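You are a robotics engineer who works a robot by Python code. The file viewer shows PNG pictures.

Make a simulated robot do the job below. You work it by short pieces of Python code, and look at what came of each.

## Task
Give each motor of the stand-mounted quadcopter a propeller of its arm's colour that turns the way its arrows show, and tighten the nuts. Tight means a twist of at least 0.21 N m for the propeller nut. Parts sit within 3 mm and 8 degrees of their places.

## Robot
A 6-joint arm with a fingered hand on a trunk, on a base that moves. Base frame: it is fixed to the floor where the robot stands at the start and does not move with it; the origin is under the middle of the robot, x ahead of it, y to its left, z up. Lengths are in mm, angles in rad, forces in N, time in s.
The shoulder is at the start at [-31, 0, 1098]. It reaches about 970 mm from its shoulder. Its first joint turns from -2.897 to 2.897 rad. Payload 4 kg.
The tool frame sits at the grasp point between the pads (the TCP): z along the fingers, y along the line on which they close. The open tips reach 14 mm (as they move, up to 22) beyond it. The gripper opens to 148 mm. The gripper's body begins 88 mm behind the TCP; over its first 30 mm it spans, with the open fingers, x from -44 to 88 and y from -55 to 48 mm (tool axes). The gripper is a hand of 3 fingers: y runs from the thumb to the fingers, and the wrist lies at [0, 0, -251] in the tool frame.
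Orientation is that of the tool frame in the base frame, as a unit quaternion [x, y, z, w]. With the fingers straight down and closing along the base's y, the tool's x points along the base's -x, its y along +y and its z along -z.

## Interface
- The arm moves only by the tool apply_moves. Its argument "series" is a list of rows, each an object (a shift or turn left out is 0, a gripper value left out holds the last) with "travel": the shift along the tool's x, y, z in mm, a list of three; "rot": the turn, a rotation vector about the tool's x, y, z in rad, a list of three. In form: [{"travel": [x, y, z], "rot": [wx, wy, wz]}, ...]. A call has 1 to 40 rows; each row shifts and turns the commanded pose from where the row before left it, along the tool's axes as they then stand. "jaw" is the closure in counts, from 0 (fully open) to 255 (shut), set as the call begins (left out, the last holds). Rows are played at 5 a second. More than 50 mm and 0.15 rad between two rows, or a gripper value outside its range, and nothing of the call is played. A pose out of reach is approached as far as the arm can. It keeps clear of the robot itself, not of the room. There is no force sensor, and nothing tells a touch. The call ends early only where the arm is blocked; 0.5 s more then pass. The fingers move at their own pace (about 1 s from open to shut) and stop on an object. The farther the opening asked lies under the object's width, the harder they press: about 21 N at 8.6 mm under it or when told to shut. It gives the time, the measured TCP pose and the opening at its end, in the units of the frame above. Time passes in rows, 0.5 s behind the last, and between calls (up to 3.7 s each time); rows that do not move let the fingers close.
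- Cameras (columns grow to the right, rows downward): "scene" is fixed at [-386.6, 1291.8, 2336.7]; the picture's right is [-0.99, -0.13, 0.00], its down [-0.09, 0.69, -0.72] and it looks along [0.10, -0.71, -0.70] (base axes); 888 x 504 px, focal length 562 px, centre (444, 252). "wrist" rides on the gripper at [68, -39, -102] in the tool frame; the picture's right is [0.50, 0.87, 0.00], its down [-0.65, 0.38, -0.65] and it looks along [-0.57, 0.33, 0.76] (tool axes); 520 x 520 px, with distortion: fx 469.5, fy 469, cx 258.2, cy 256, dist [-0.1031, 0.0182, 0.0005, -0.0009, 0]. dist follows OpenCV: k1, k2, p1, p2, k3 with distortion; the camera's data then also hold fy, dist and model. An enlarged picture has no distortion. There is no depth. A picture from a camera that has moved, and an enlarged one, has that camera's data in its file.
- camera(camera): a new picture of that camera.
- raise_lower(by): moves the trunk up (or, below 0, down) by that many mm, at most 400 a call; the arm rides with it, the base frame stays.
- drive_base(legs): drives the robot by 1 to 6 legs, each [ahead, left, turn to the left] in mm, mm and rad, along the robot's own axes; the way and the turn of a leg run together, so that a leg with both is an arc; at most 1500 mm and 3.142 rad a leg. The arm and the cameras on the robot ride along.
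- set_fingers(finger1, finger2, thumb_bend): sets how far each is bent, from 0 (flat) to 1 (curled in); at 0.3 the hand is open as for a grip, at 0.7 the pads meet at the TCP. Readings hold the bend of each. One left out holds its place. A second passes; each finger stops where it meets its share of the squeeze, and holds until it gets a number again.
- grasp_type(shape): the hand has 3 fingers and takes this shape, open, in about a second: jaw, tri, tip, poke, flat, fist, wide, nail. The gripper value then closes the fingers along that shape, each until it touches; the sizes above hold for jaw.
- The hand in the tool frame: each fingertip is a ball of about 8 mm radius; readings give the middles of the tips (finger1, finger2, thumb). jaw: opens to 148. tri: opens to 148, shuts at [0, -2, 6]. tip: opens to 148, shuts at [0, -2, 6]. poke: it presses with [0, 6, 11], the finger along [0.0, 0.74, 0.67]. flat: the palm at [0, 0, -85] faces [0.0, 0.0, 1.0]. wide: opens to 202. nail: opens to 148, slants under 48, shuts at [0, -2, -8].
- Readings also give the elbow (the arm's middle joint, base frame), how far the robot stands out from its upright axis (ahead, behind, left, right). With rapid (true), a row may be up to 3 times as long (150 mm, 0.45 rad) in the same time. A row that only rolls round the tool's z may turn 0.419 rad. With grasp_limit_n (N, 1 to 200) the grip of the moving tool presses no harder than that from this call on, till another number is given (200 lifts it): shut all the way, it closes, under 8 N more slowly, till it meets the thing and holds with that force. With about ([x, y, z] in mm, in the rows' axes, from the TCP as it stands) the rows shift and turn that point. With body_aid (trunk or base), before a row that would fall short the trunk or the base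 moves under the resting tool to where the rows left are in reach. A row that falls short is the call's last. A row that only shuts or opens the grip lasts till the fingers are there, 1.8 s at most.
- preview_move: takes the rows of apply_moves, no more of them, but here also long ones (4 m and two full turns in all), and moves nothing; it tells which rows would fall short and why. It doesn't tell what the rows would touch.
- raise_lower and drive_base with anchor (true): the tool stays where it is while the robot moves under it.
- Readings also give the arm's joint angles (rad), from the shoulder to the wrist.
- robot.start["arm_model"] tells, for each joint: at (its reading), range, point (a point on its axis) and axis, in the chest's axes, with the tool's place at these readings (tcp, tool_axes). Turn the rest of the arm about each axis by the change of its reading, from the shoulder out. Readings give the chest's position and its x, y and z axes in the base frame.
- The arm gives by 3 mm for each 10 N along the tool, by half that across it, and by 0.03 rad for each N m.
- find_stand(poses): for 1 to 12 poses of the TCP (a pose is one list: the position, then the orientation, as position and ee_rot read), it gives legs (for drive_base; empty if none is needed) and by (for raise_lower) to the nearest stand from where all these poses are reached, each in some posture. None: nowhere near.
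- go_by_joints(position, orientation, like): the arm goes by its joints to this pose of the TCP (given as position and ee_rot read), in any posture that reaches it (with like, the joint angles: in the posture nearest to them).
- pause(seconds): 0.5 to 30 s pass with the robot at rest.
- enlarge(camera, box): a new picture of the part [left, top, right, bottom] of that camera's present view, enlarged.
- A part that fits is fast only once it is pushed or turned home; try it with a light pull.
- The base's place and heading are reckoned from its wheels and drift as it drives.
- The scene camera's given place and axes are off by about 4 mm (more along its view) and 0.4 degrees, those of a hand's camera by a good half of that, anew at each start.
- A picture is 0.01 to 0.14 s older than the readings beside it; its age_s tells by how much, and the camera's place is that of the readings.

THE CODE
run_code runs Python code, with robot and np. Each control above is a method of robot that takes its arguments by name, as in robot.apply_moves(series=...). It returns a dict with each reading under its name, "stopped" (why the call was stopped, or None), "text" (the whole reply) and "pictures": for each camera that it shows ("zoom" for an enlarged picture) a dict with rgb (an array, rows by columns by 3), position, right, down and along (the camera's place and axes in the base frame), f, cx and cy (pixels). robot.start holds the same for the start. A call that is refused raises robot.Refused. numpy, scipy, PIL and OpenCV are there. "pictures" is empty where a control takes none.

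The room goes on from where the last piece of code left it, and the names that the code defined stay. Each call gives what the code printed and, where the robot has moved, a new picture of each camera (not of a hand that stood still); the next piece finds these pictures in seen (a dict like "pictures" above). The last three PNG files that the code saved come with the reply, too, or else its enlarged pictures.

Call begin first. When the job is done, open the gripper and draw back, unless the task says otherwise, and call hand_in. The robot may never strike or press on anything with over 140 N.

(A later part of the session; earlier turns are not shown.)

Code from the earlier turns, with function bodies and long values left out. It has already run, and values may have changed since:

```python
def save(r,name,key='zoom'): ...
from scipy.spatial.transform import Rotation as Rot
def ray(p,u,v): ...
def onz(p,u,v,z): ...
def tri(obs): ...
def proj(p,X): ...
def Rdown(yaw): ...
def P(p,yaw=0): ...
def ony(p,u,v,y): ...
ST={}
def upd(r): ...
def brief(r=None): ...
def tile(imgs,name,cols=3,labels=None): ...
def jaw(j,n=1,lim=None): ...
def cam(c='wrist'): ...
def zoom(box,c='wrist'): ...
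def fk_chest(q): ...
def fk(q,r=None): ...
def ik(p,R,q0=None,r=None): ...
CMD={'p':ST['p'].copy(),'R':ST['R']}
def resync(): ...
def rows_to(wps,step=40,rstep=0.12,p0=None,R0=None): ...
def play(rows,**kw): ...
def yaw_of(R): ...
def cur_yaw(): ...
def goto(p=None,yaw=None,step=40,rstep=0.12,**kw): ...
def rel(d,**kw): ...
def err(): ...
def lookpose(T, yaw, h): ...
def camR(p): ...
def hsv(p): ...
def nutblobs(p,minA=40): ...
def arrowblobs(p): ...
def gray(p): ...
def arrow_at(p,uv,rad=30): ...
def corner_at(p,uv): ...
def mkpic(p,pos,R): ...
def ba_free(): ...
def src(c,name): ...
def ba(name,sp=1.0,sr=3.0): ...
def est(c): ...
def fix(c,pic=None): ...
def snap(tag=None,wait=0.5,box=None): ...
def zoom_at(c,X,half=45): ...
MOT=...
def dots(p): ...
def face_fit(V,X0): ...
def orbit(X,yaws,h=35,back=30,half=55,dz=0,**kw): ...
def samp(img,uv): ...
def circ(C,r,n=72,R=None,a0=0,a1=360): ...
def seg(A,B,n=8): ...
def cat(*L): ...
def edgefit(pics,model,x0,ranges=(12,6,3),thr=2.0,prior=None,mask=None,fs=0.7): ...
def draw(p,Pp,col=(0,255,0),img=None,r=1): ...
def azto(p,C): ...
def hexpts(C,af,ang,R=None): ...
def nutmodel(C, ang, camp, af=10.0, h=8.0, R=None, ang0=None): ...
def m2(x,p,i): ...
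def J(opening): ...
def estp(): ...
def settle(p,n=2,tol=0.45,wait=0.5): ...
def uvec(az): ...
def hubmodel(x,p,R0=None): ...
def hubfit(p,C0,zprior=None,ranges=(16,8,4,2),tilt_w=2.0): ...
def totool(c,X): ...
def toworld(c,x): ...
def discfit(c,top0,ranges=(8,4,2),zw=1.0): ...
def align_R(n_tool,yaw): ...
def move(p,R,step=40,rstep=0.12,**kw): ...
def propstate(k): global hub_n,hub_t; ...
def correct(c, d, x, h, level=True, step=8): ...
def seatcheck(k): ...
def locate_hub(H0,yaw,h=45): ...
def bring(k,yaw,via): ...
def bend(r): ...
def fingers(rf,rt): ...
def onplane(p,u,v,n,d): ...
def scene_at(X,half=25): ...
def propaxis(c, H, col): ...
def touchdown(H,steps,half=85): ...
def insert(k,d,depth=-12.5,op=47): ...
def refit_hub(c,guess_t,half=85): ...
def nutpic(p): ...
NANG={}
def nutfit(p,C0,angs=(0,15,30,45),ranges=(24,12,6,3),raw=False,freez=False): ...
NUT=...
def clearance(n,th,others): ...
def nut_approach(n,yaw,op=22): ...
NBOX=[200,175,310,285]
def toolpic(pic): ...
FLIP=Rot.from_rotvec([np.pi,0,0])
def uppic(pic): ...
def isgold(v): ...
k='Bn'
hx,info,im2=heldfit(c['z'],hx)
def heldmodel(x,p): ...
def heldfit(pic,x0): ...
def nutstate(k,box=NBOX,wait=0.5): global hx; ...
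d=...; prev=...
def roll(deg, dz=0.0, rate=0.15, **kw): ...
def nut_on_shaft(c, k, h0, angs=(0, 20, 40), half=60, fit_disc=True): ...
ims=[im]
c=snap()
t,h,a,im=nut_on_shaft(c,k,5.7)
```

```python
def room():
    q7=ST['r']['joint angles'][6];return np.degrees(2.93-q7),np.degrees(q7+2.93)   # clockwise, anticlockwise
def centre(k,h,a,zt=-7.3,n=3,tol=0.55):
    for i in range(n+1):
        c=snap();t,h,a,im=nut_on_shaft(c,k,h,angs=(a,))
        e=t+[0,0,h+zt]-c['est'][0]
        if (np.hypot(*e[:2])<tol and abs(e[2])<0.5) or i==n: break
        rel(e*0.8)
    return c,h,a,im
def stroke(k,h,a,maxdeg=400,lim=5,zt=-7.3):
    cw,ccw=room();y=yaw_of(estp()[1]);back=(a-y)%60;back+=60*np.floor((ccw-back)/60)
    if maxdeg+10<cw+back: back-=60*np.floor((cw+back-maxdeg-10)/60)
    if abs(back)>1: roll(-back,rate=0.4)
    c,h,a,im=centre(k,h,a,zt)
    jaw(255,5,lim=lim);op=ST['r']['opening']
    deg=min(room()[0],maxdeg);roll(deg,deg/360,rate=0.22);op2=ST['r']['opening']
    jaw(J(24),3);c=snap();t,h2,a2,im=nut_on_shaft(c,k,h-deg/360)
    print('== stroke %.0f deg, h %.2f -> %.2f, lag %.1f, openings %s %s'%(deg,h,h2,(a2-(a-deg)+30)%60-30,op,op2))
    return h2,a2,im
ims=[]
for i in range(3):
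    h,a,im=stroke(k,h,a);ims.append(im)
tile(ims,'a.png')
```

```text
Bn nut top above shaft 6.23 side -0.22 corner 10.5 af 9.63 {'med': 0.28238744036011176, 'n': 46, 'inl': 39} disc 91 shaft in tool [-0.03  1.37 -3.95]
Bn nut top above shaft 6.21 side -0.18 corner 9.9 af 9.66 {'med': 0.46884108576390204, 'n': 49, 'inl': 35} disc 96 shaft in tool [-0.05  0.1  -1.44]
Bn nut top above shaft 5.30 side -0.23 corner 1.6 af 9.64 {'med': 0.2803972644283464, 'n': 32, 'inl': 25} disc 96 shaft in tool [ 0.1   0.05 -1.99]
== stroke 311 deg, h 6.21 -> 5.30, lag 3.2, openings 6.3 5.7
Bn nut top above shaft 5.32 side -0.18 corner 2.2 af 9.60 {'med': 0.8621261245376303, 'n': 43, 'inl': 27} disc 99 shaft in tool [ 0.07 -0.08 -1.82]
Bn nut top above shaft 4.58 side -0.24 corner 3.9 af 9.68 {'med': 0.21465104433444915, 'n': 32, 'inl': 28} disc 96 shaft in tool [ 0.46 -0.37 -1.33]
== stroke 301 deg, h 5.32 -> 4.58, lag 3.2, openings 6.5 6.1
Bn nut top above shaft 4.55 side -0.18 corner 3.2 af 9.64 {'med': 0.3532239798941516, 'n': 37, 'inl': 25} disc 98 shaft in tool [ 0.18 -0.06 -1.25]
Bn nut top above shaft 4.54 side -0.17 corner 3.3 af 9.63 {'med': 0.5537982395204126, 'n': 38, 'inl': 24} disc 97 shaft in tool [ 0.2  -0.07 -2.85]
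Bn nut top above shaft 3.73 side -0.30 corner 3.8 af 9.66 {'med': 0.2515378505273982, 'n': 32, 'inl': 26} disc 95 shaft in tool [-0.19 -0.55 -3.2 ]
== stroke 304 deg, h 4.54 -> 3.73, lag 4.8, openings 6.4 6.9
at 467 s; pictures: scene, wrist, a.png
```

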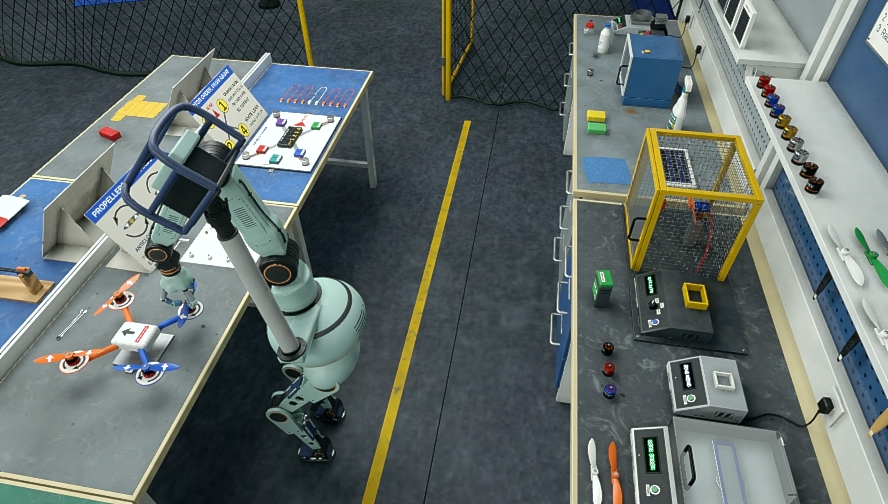

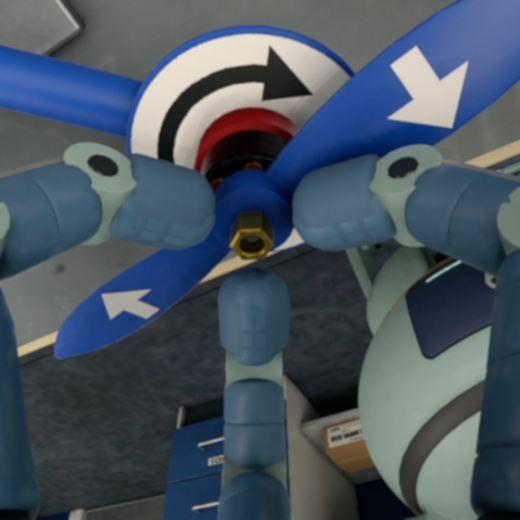

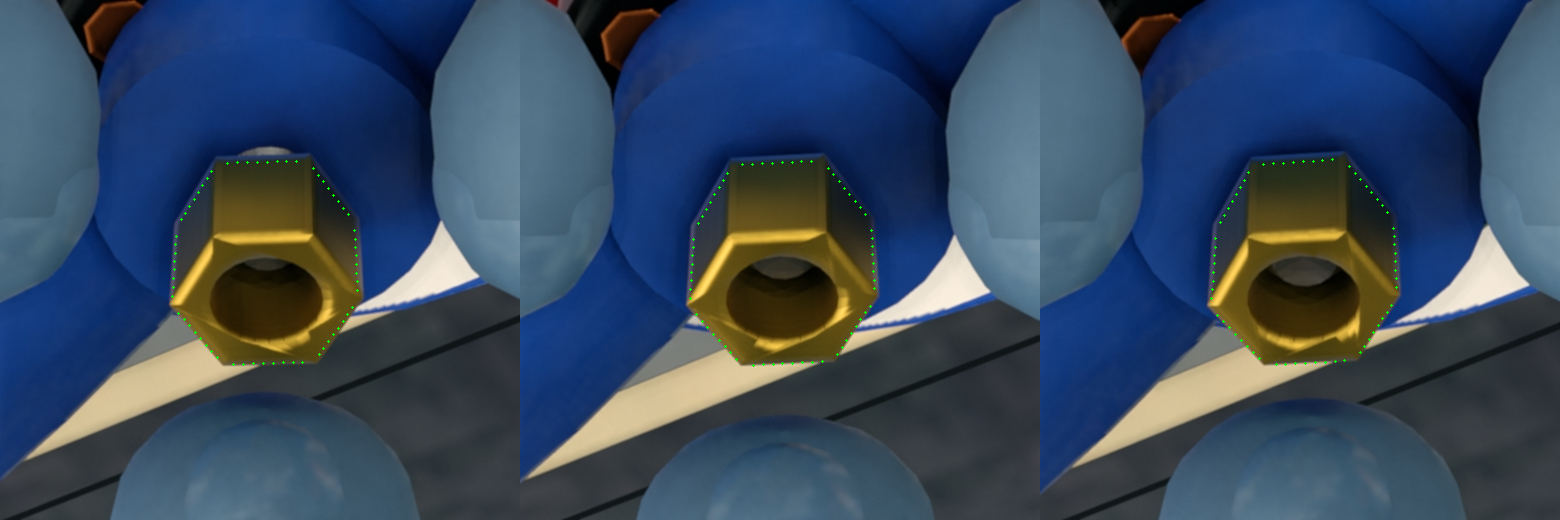

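```python
ims=[]
h,a,im=stroke(k,h,a);ims.append(im)
for i in range(5):
    a0=a;h0=h;h,a,im=stroke(k,h,a,maxdeg=100,zt=-7.0);ims.append(im)
    lag=(a-(a0-100)+30)%60-30
    if abs(lag)>10 or h0-h<0.1: break
tile(ims,'a.png')
```

```text
Bn nut top above shaft 3.69 side -0.20 corner 3.9 af 9.60 {'med': 0.5490313547749129, 'n': 38, 'inl': 29} disc 97 shaft in tool [-0.31 -0.45 -3.05]
Bn nut top above shaft 3.67 side -0.22 corner 3.8 af 9.60 {'med': 0.38193308936967285, 'n': 37, 'inl': 28} disc 96 shaft in tool [-0.32 -0.46 -3.04]
Bn nut top above shaft 3.62 side -0.20 corner 4.0 af 9.61 {'med': 0.30235115649158006, 'n': 39, 'inl': 31} disc 93 shaft in tool [ 0.22  0.4  -4.1 ]
Bn nut top above shaft 2.84 side -0.24 corner 2.9 af 9.65 {'med': 0.18482897766267137, 'n': 31, 'inl': 26} disc 95 shaft in tool [-0.29  0.   -3.74]
== stroke 305 deg, h 3.62 -> 2.84, lag 3.5, openings 7.2 7.4
Bn nut top above shaft 3.40 side -0.08 corner 2.6 af 9.64 {'med': 0.5446692775744131, 'n': 37, 'inl': 32} disc 95 shaft in tool [ 0.1   0.25 -3.49]
Bn nut top above shaft 2.89 side -0.29 corner 25.7 af 9.60 {'med': 0.3647497962847528, 'n': 31, 'inl': 24} disc 115 shaft in tool [-0.29 -0.17 -3.77]
== stroke 100 deg, h 3.40 -> 2.89, lag 3.1, openings 6.6 6.6
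at 491 s; pictures: scene, wrist, a.png
```

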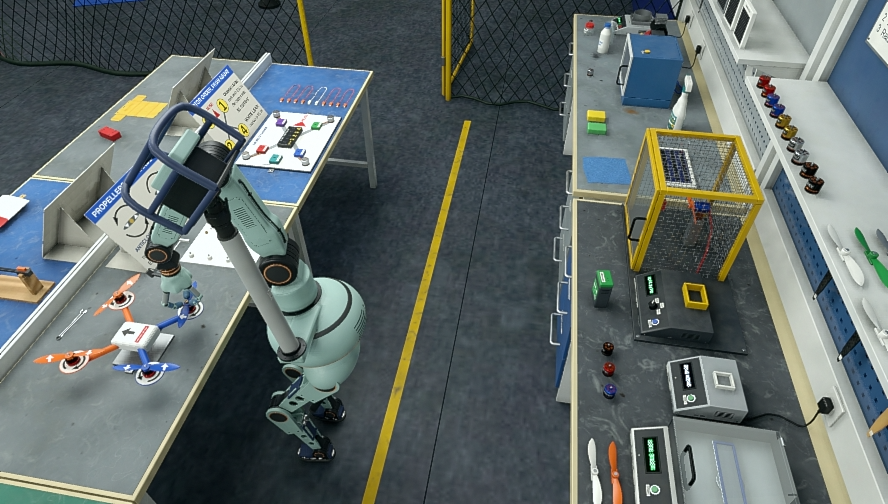

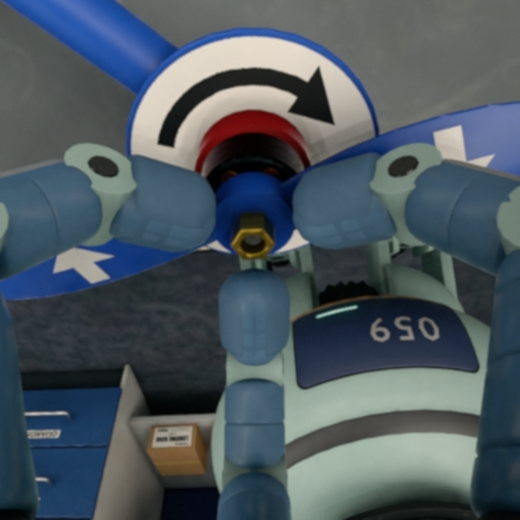

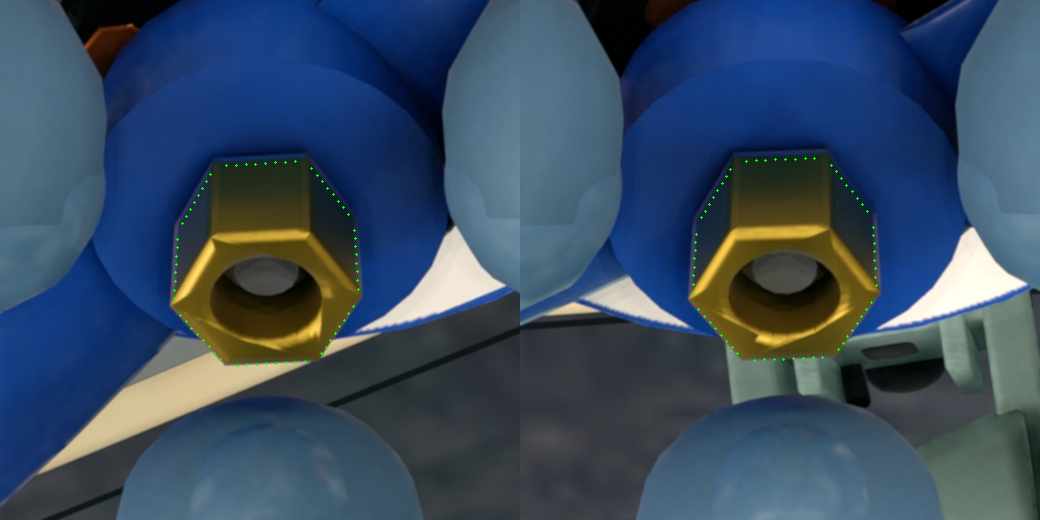

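```python
ims=[]
for i in range(5):
    a0=a;h0=h;h,a,im=stroke(k,h,a,maxdeg=90,zt=-7.0);ims.append(im)
    lag=(a-(a0-90)+30)%60-30
    if abs(lag)>8: break
tile(ims,'a.png')
```

```text
Bn nut top above shaft 3.00 side -0.02 corner 24.7 af 9.61 {'med': 0.3877724592594568, 'n': 37, 'inl': 30} disc 88 shaft in tool [ 0.46 -0.42 -3.75]
Bn nut top above shaft 2.95 side -0.01 corner 24.8 af 9.60 {'med': 0.3826686010137661, 'n': 36, 'inl': 32} disc 87 shaft in tool [ 0.01  0.37 -3.85]
Bn nut top above shaft 2.67 side -0.27 corner 57.9 af 9.64 {'med': 0.16354509293344732, 'n': 31, 'inl': 28} disc 121 shaft in tool [-0.07 -0.09 -3.78]
== stroke 90 deg, h 2.95 -> 2.67, lag 3.2, openings 7.2 6.9
Bn nut top above shaft 2.84 side -0.14 corner 58.1 af 9.64 {'med': 0.21101264450623633, 'n': 37, 'inl': 34} disc 94 shaft in tool [-0.24  0.43 -3.76]
Bn nut top above shaft 1.88 side -0.28 corner 53.2 af 9.85 {'med': 0.4302464679809262, 'n': 42, 'inl': 35} disc 121 shaft in tool [-0.13  0.41 -4.07]
== stroke 90 deg, h 2.84 -> 1.88, lag 25.1, openings 7.8 7.9
at 508 s; pictures: scene, wrist, a.png
```

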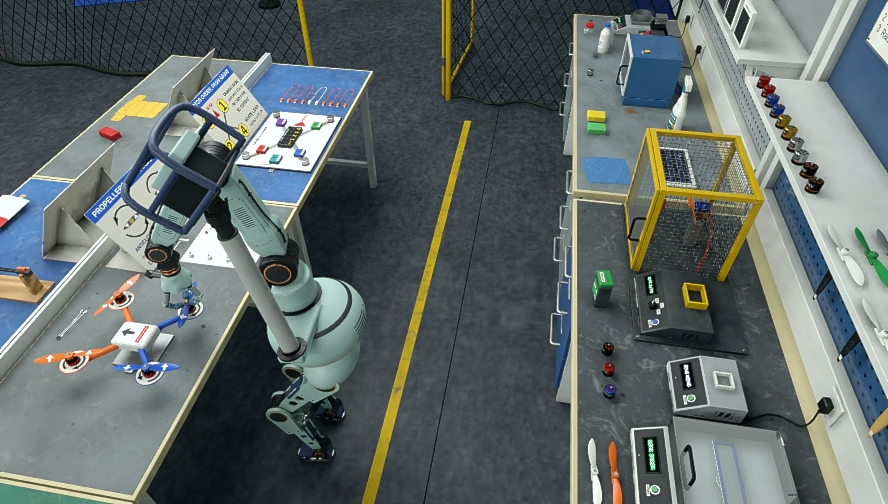

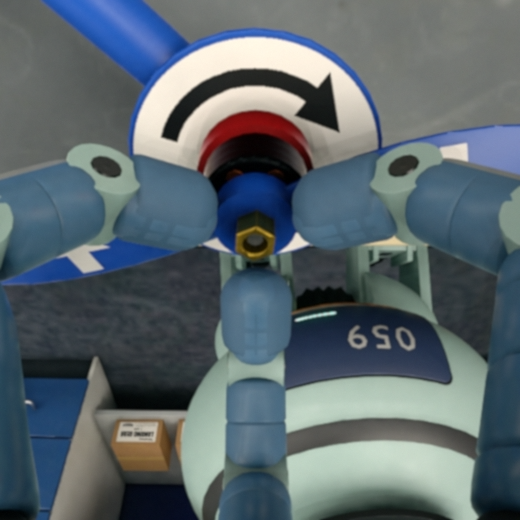

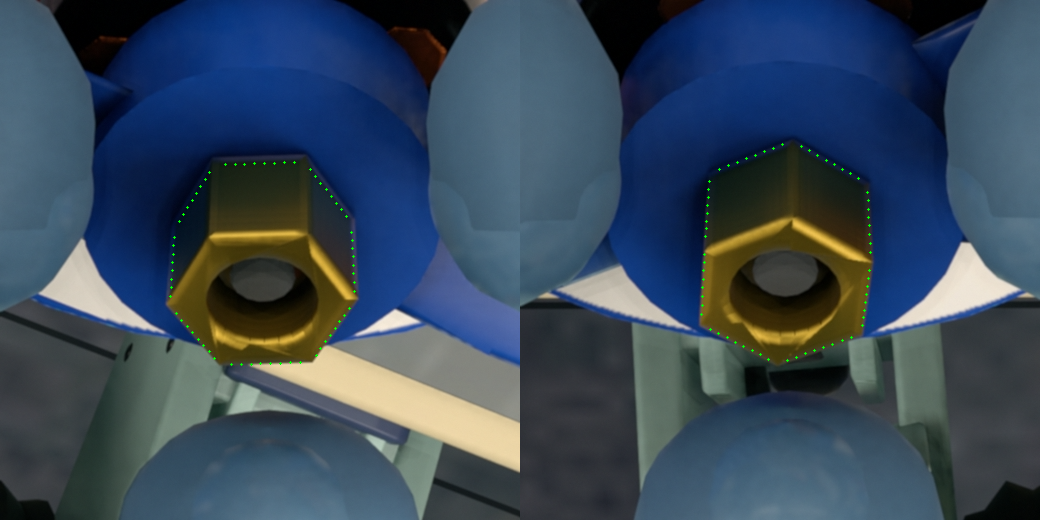

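```python
a0=a;h,a,im=stroke(k,h,a,maxdeg=25,zt=-7.0);print('moved',(a0-a+30)%60-30)
rel([0,0,30],step=8);goto(MOT[k]+[0,0,35]-30*uvec(0),-30);c=snap();t,h,a,im2=nut_on_shaft(c,k,2.2,half=50)
SEAT={k:(h,a)};tile([im,im2],'a.png')
```

```text
Bn nut top above shaft 2.40 side -0.26 corner 52.9 af 9.66 {'med': 0.1027193708590051, 'n': 29, 'inl': 28} disc 117 shaft in tool [-0.18  0.32 -3.86]
Bn nut top above shaft 2.45 side -0.26 corner 52.9 af 9.63 {'med': 0.1022407197527537, 'n': 28, 'inl': 27} disc 120 shaft in tool [-0.18  0.32 -3.86]
Bn nut top above shaft 2.49 side -0.25 corner 53.0 af 9.65 {'med': 0.08488627935446655, 'n': 29, 'inl': 28} disc 118 shaft in tool [ 0.46  0.13 -5.41]
Bn nut top above shaft 2.40 side -0.32 corner 53.0 af 9.65 {'med': 0.06802936840304746, 'n': 28, 'inl': 27} disc 118 shaft in tool [-0.54  0.31 -4.51]
Bn nut top above shaft 2.01 side -0.30 corner 52.7 af 9.79 {'med': 0.5245613511542414, 'n': 42, 'inl': 35} disc 122 shaft in tool [ 0.03  0.16 -4.77]
== stroke 25 deg, h 2.40 -> 2.01, lag 24.7, openings 6.2 6.1
moved 0.4925020513462641
Bn nut top above shaft 2.31 side -0.06 corner 53.0 af 9.67 {'med': 0.2436271612882812, 'n': 31, 'inl': 29} disc 125 shaft in tool [-26.13  15.34  38.48]
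at 524 s; pictures: scene, wrist, a.png
```

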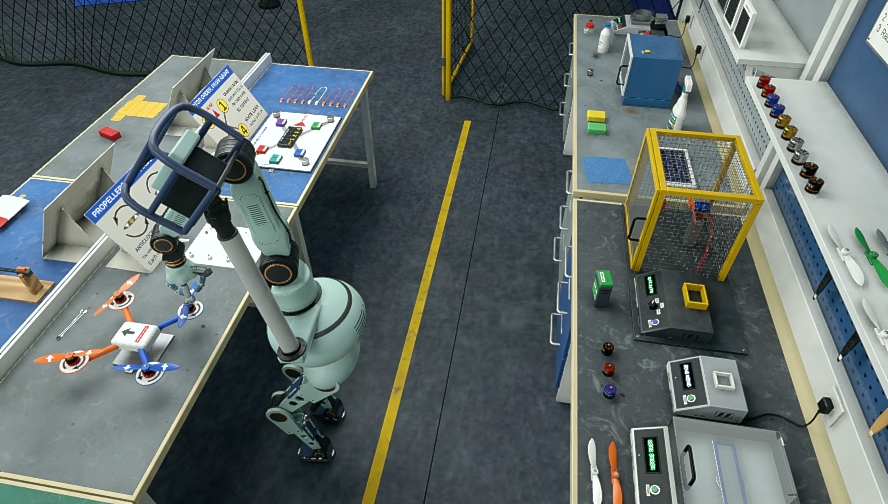

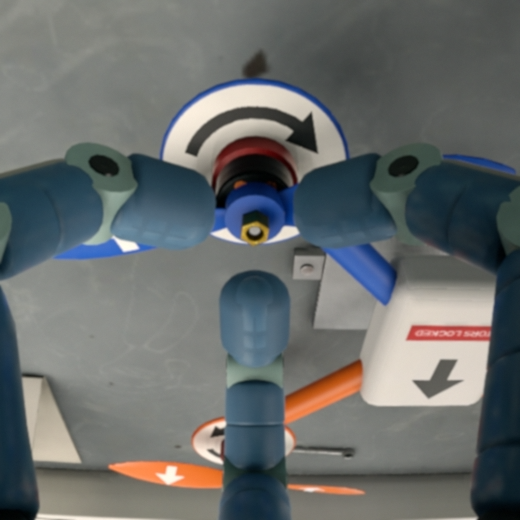

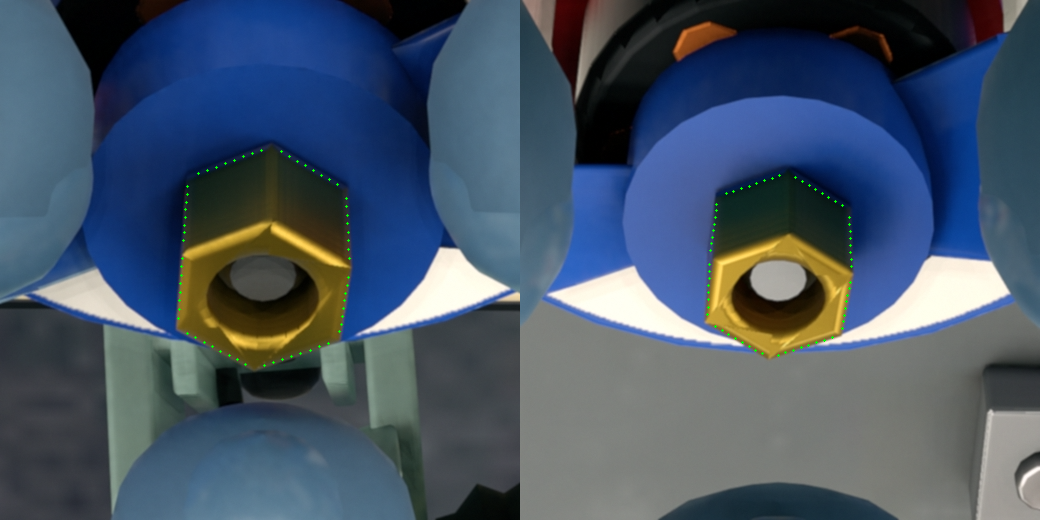

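```python
def nut_pick(n,yaw,op=22):
    global hx
    jaw(J(op),2,lim=20)
    goto(NUT[n]+[0,0,25],yaw,step=20);c=snap(wait=0.8);c['z']=zoom_at(c,NUT[n]-[0,0,3],44)
    x,info=nutfit(c['z'],NUT[n],angs=(NANG[n],));print(x,info)
    N=np.r_[x[:2],833.5];ims=[c['w']['rgb']]
    for h in[6,-4.0]:
        rel(N+[0,0,h]-c['est'][0],step=5);c=snap();c['z']=zoom_at(c,N-[0,0,3],50)
        x,info=nutfit(c['z'],N,angs=(x[2],),ranges=(20,10,5,3));N=np.r_[x[:2],833.5];print(x,info,'tool',totool(c,N))
    ims.append(draw(c['z'],nutmodel(N,x[2],c['z']['position'])[0]))
    e=N+[0,0,-8.8]-c['est'][0];assert np.abs(e[:2]).max()<2 and -6.5<e[2]<-3,e
    rel(e*[.5,.5,1],step=1.5);c=snap();c['z']=zoom_at(c,N-[0,0,3],50)
    x,info=nutfit(c['z'],N,angs=(x[2],),ranges=(20,10,5,3));tt=totool(c,np.r_[x[:2],833.5]);print(x,info,'tool',tt)
    if tt[2]>-8.1: rel([0,0,-8.7-tt[2]])
    jaw(255,6,lim=5);c=snap(wait=0.7,box=NBOX);brief();ims.append(c['z']['rgb'])
    rel([0,0,32],step=8);c=snap(box=NBOX);hx,info,im=heldfit(c['z'],[-0.2,-0.3,8.0,0,0,0]);print(hx,info,ST['r']['opening']);ims.append(im)
    tile(ims,'a.png',2)
goto([600,100,1000],-60);goto([590,-200,930],-111.5)
nut_pick('nD',-111.5)
```

```text
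[ 585.51 -237.08    8.54    9.7 ] {'med': 0.394570242908746, 'n': 54, 'inl': 48}
[ 585.7  -237.64    8.38    9.77] {'med': 0.3170847539881029, 'n': 50, 'inl': 42} tool [-0.16 -0.66  6.64]
[ 585.36 -236.74    8.34    9.7 ] {'med': 0.15111598990382974, 'n': 48, 'inl': 40} tool [ 0.53  0.45 -5.19]
[ 585.22 -237.01    8.42    9.7 ] {'med': 0.20261217025647682, 'n': 46, 'inl': 42} tool [-0.03 -0.46 -8.12]
t 537.8 p [584.8, -235.7, 825.1] yaw -111.1 z [0.0028, -0.0005, -1.0] open 7.7 tips [[8.6, 5.1, -8.7], [-10.1, 4.7, -10.1], [-0.7, -11.2, -9.0]] q [0.922, 0.604, 0.0, 1.937, 0.255, 0.517, -0.756] stop None
[ 0.4  -0.04  8.    0.    0.    0.  ] {'med': 0.31674903167128676, 'n': 21, 'inl': 20} 7.6
at 540 s; pictures: scene, wrist, a.png
```

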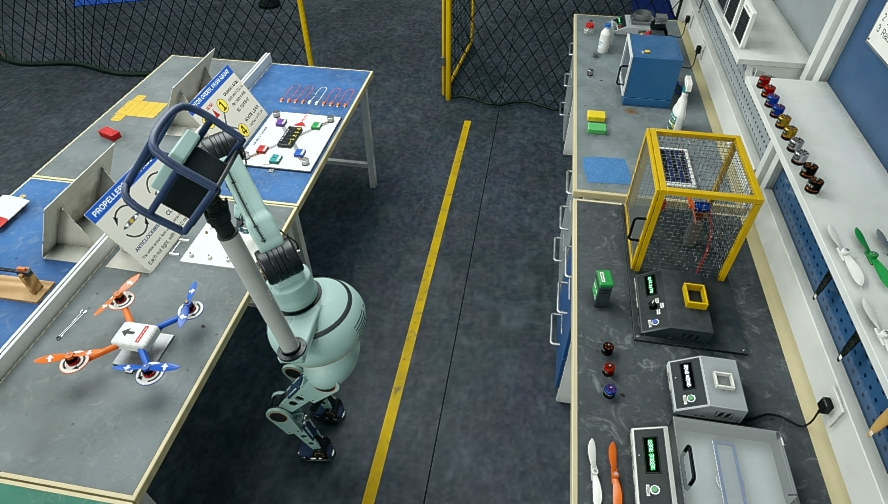

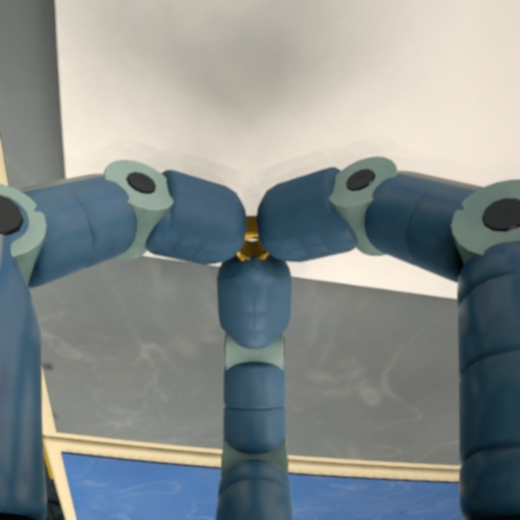

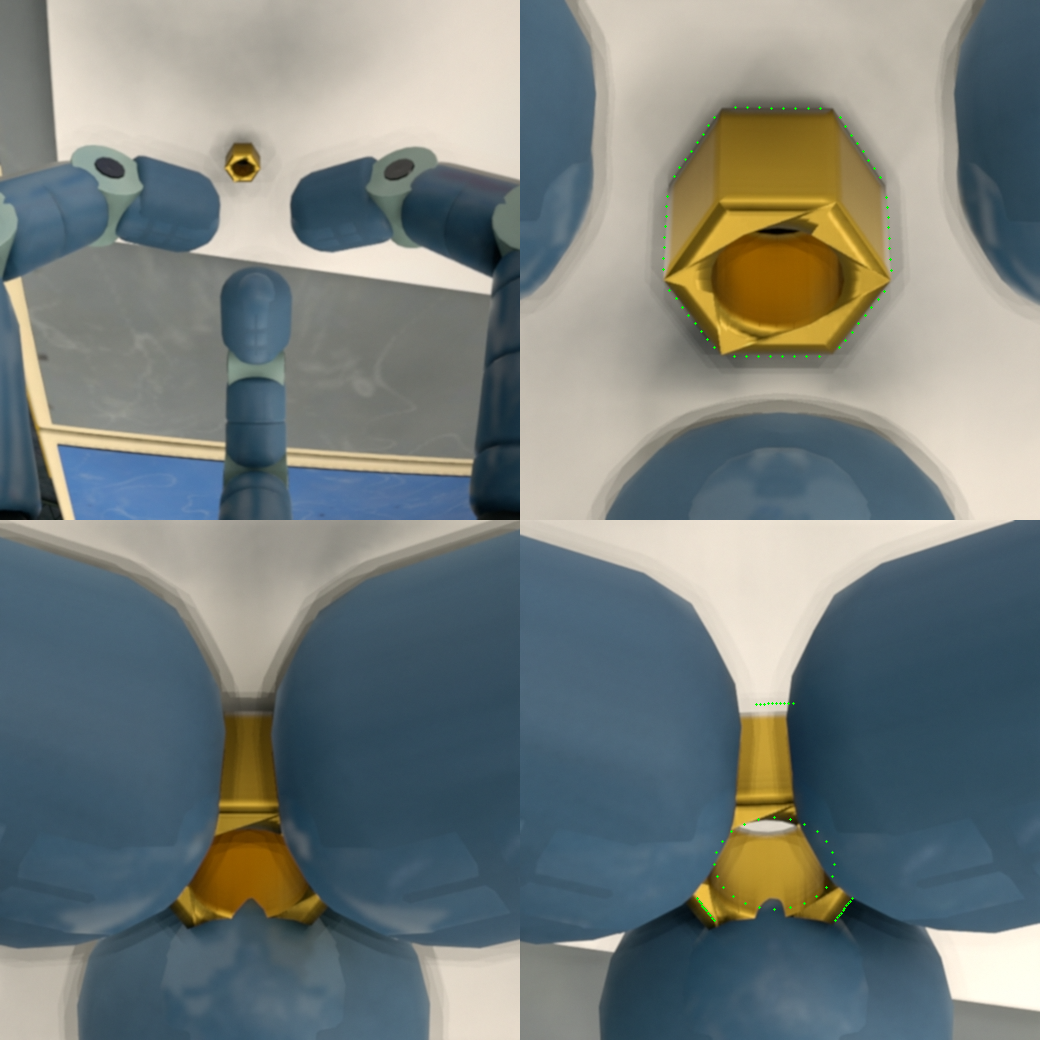

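```python
LAT=uvec(120)   # sideways in the hand's upright frame (camera at azimuth 30)
def heldpose(y,z): 
    w=LAT*y[2];return np.r_[y[:2],z,0,w[0],w[1]]
def heldfit(pic,x0):
    p=uppic(pic);rgb=np.array(p['rgb']).astype(float)
    # gold against finger, tray, blue or orange: green minus blue, scaled by brightness
    q=nutpic(p);best=None;t0=np.array([x0[4],x0[5],0])@LAT
    for src_ in(q,p):
      for dx,dy in[(0,0),(.5,0),(-.5,0),(0,.5),(0,-.5)]:
        y,info=edgefit([src_],lambda y,p,i:heldmodel(heldpose(y,x0[2]),p),np.r_[np.array(x0[:2])+[dx,dy],t0],ranges=(10,5,3),thr=5,prior=lambda y:np.array([y[2]*8]))
        if abs(y[2])<0.15 and(best is None or info['inl']>best[1]['inl']+(0 if src_ is q else 4)): best=(y,info)
    y,info=best;x=heldpose(y,x0[2])
    return x,info,draw(p,np.vstack([heldmodel(x,p)[0],circ(x[:3],3.25,24,Rot.from_rotvec([x[4],x[5],0]))[0]]))
def nutstate(k,box=NBOX,wait=0.5):
    global hx
    c=snap(box=box,wait=wait);hx,info,im=heldfit(c['z'],hx);t,i2=discfit(c,MOT[k])
    bt=hx[:3]-Rot.from_rotvec([hx[4],hx[5],0]).apply([0,0,8.])
    d=toworld(c,FLIP.apply(bt))-t
    print('held top',hx[:2],'bottom',bt[:2],'lean %.1f'%np.degrees(np.array([hx[4],hx[5],0])@LAT),info['inl'],'disc',i2['inl'],'bottom-shaft',d,'cmdz %.2f'%CMD['p'][2],'open',ST['r']['opening'])
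    return c,d,draw(c['z'],t,(255,0,0),im,3)
def nut_bring(k,via,yaw):
    for p,yy in via: goto(p,yy,step=25)
    goto(MOT[k]+[0,0,40],yaw,step=25);print('room',room())
    rel([0,0,-22],step=8);c,d,im=nutstate(k);ims=[im]
    for h in[6,2,1.5]:
        assert np.hypot(*d[:2])<4
        rel((np.array([0,0,h])-d)*[.8,.8,1],step=4);c,d,im=nutstate(k);ims.append(im)
    tile(ims,'a.png',2);return d
k='Bf';d=nut_bring(k,[([590,-200,1000],-111.5),([640,200,1010],0)],120)
```

```text
room (np.float64(325.8983938704123), np.float64(9.854874076250168))
held top [-0.11  0.28] bottom [-0.84 -0.14] lean 6.0 25 disc 119 bottom-shaft [ 0.13  0.58 20.58] cmdz 963.21 open 7.3
held top [-0.13  0.26] bottom [-0.84 -0.15] lean 5.9 24 disc 100 bottom-shaft [-0.71  0.14  7.11] cmdz 948.62 open 7.3
held top [-0.14  0.28] bottom [-0.86 -0.13] lean 5.9 25 disc 91 bottom-shaft [-0.15  0.39  1.82] cmdz 943.51 open 7.3
held top [-0.12  0.27] bottom [-0.85 -0.15] lean 6.1 24 disc 92 bottom-shaft [-0.07 -0.58  1.6 ] cmdz 943.19 open 7.3
at 555 s; pictures: scene, wrist, a.png
```

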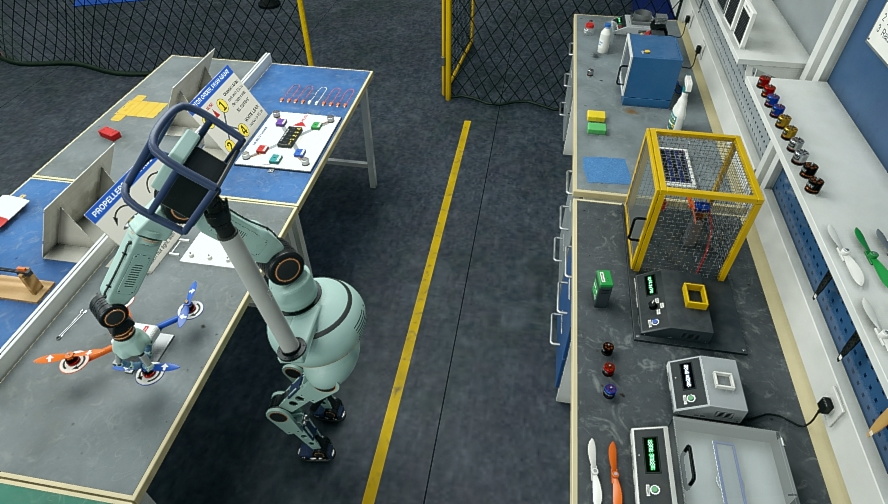

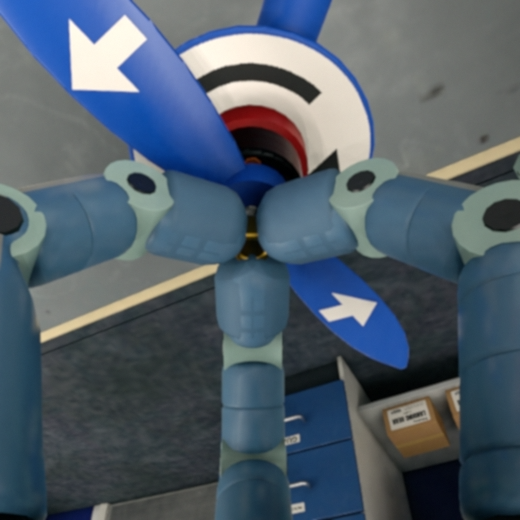

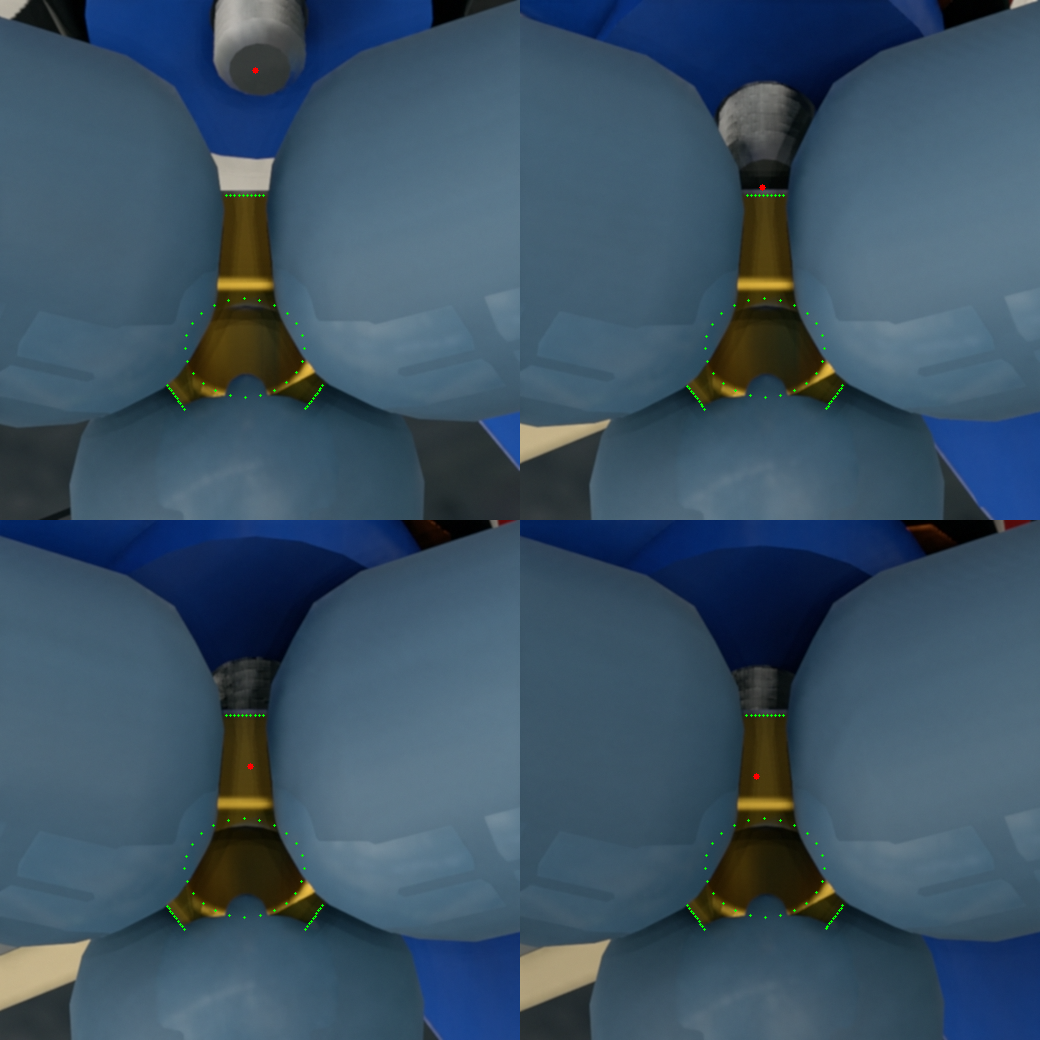

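```python
def heldfit(pic,x0):
    p=uppic(pic);q=nutpic(p);best=None
    def mm(y,p,i):
        Pp,Tt=heldmodel(np.r_[y[:2],x0[2],0,0,0],p);Pp[:10,2]+=0.35;return Pp,Tt
    for dx,dy in[(0,0),(.5,0),(-.5,0),(0,.5),(0,-.5)]:
        y,info=edgefit([q],mm,np.array(x0[:2])+[dx,dy],ranges=(10,5,3),thr=4,fs=2)
        if best is None or (info['n']+info['inl']>best[1]['n']+best[1]['inl']): best=(y,info)
    y,info=best;x=np.r_[y[:2],x0[2],0,0,0]
    return x,info,draw(p,np.vstack([heldmodel(x,p)[0],circ(x[:3],3.25,24)[0]]))
hx=np.array([-.4,0,8,0,0,0.]);c,d,im=nutstate(k,wait=0);ims=[im]
def nut_land(k,d,ims):
    for tgt in[0.2,-1.0]:
        rel([-0.6*d[0],-0.6*d[1],tgt-d[2]],step=1.0);c,d,im=nutstate(k);ims.append(im)
    rel([0,0,-1.9-d[2]],step=1.0);c,d,im=nutstate(k);ims.append(im)
    return d
d=nut_land(k,d,ims);tile(ims,'a.png',2)
```

```text
held top [-0.35  0.15] bottom [-0.35  0.15] lean 0.0 26 disc 93 bottom-shaft [ 0.43 -0.87  1.54] cmdz 943.19 open 7.3
held top [-0.38  0.13] bottom [-0.38  0.13] lean 0.0 24 disc 91 bottom-shaft [-0.21 -0.35  0.1 ] cmdz 941.85 open 7.3
held top [-0.3   0.02] bottom [-0.3   0.02] lean 0.0 19 disc 92 bottom-shaft [-0.22 -0.18 -1.03] cmdz 940.75 open 7.3
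held top [-0.71 -0.08] bottom [-0.71 -0.08] lean 0.0 27 disc 91 bottom-shaft [-0.53  0.04 -1.29] cmdz 939.87 open 7.6
at 558 s; pictures: scene, wrist, a.png
```

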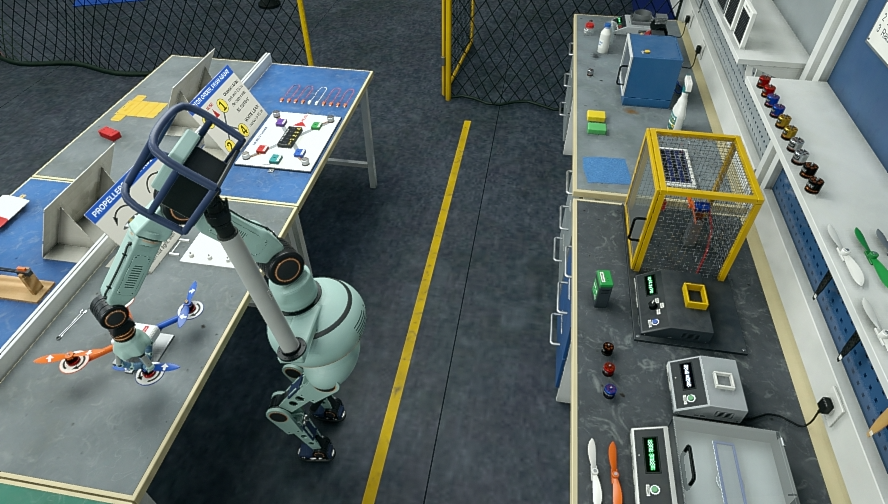

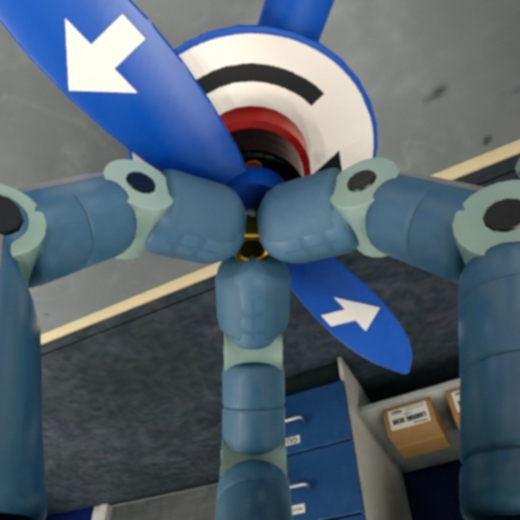

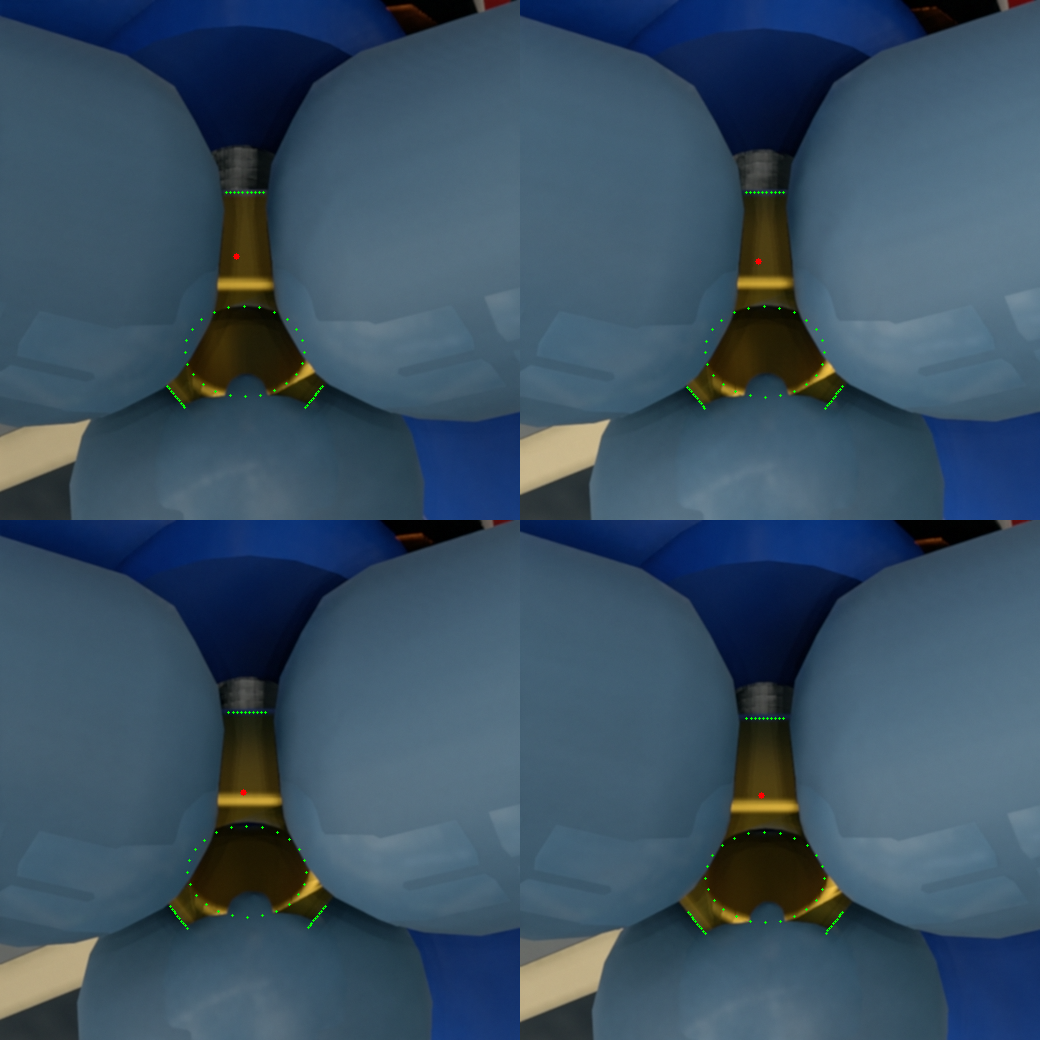

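```python
def first_turn(k):
    rel([0,0,-0.6]);ims=[];deg=room()[0]/3
    for i in range(3):
        roll(deg,0.25);c=snap(box=NBOX);t,i2=discfit(c,MOT[k]);print('shaft in tool',totool(c,t),i2['inl'],ST['r']['opening'],ST['r']['joint angles'][6]);ims.append(draw(c['z'],t,(255,0,0),None,3))
    tile(ims,'a.png',3);return deg*3
TURN={k:first_turn(k)}
```

```text
shaft in tool [-0.33  0.27 -2.64] 93 7.9 -0.852
shaft in tool [ 0.04  0.33 -2.07] 117 7.8 1.035
shaft in tool [ 0.28 -0.63 -2.55] 93 7.9 2.932
at 569 s; pictures: scene, wrist, a.png
```

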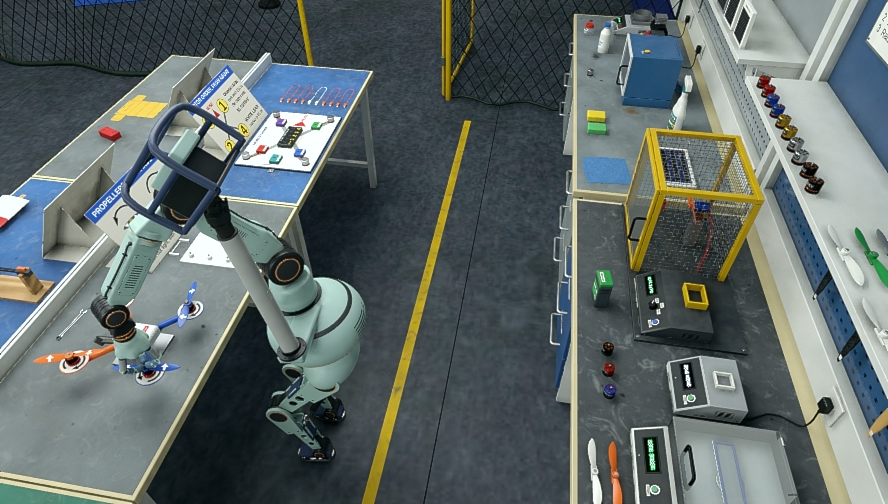

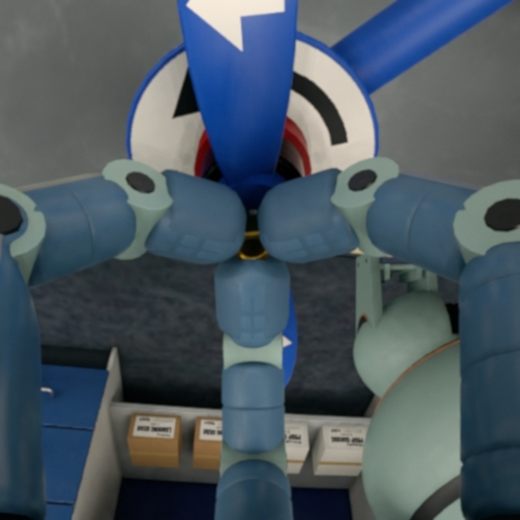

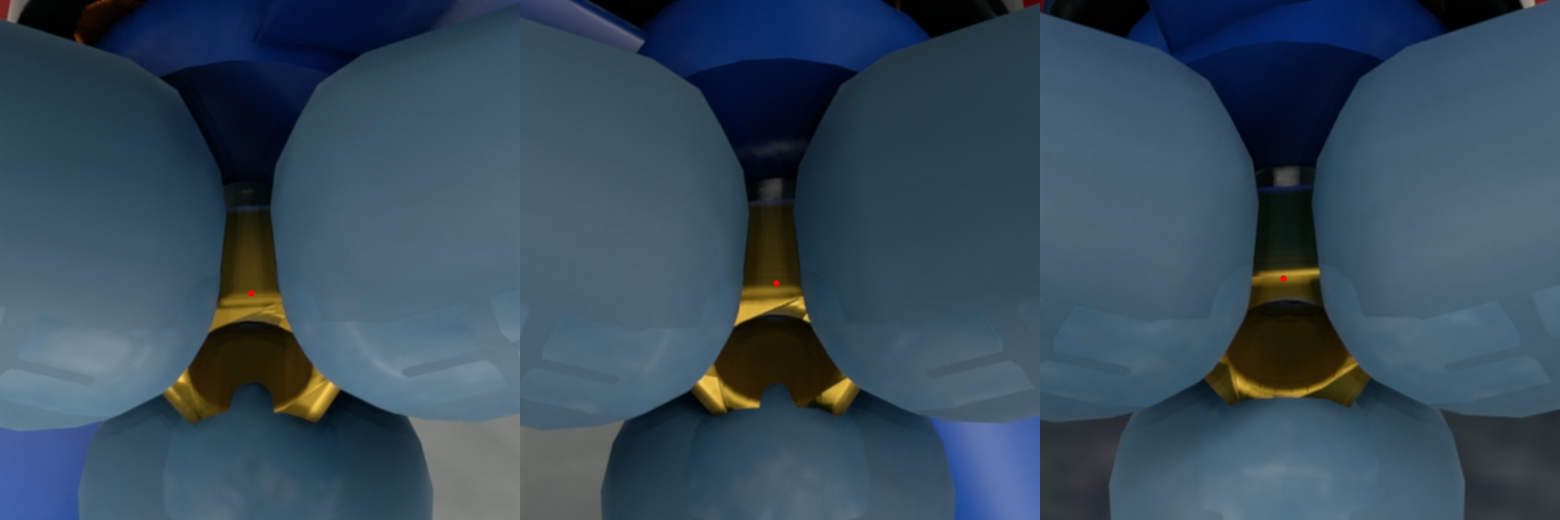

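```python
import io,contextlib
def quiet(f,*a,**kw):
    b=io.StringIO()
    try:
        with contextlib.redirect_stdout(b): r=f(*a,**kw)
    except Exception: print(b.getvalue());raise
    L=[l for l in b.getvalue().splitlines() if l.startswith('==') or 'STOP' in l]
    if L: print('\n'.join(L))
    return r
LAST={}
def stroke(k,h,a,maxdeg=400,lim=5,zt=-7.3):
    cw,ccw=room();y=yaw_of(estp()[1]);back=(a-y)%60;back+=60*np.floor((ccw-back)/60)
    if maxdeg+10<cw+back: back-=60*np.floor((cw+back-maxdeg-10)/60)
    if abs(back)>1: roll(-back,rate=0.4)
    c,h_,a,im=centre(k,h,a,zt,n=2)
    jaw(255,5,lim=lim);op=ST['r']['opening']
    deg=min(room()[0],maxdeg);roll(deg,deg/360,rate=0.22);op2=ST['r']['opening']
    jaw(J(24),3);c=snap();t,h2,a2,im=nut_on_shaft(c,k,h-deg/360)
    lag=(a2-(a-deg)+15)%60-15;LAST.update(deg=deg,lag=lag);TURN[k]+=deg-lag
    print('== stroke %.0f deg, h %.2f -> %.2f, corner %.1f lag %.1f, openings %s %s total %.0f'%(deg,h_,h2,a2,lag,op,op2,TURN[k]))
    return h2,a2,im
def rundown(k):
    jaw(J(24),3);c=snap();t,h,a,im=nut_on_shaft(c,k,6.1);ims=[im]
    assert 5<h<7.2
    while TURN[k]<1580:
        h,a,im=quiet(stroke,k,h,a,maxdeg=min(400,1650-TURN[k]));ims.append(im)
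        if abs(LAST['lag'])>12 or abs(h-(6.95-TURN[k]/360))>1.0: print('odd');tile(ims[-6:],'a.png');return h,a
    for i in range(5):
        h,a,im=quiet(stroke,k,max(h,2.2),a,maxdeg=90,zt=-7.0);ims.append(im)
        if LAST['lag']>10: break
    a0=a;h,a,im=quiet(stroke,k,2.2,a,maxdeg=25,zt=-7.0);ims.append(im);print('last moved',(a0-a+30)%60-30)
    SEAT[k]=(h,a);tile(ims[-6:],'a.png');return h,a
h,a=rundown(k)
```

```text
Bf nut top above shaft 6.30 side -0.25 corner 38.7 af 9.62 {'med': 0.45122883497747224, 'n': 51, 'inl': 35} disc 96 shaft in tool [ 0.85 -0.97 -2.48]
== stroke 304 deg, h 6.24 -> 5.61, corner 40.1 lag 5.0, openings 7.2 6.8 total 624
== stroke 305 deg, h 5.22 -> 4.69, corner 37.0 lag 2.1, openings 7.9 7.4 total 927
== stroke 302 deg, h 4.57 -> 3.91, corner 39.0 lag 3.4, openings 7.7 7.4 total 1225
== stroke 304 deg, h 3.83 -> 3.23, corner 39.0 lag 4.1, openings 7.5 6.6 total 1524
== stroke 126 deg, h 3.16 -> 3.05, corner 35.7 lag 2.4, openings 6.1 5.9 total 1648
== stroke 90 deg, h 2.81 -> 2.62, corner 6.7 lag 1.2, openings 6.4 6.0 total 1736
== stroke 90 deg, h 2.38 -> 2.57, corner 25.9 lag -11.4, openings 6.3 6.8 total 1838
== stroke 90 deg, h 2.63 -> 2.24, corner 25.5 lag 29.2, openings 6.7 7.2 total 1899
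== stroke 25 deg, h 2.65 -> 2.31, corner 25.1 lag 25.3, openings 6.3 6.4 total 1898
last moved 0.3741745133220178
at 672 s; pictures: scene, wrist, a.png
```

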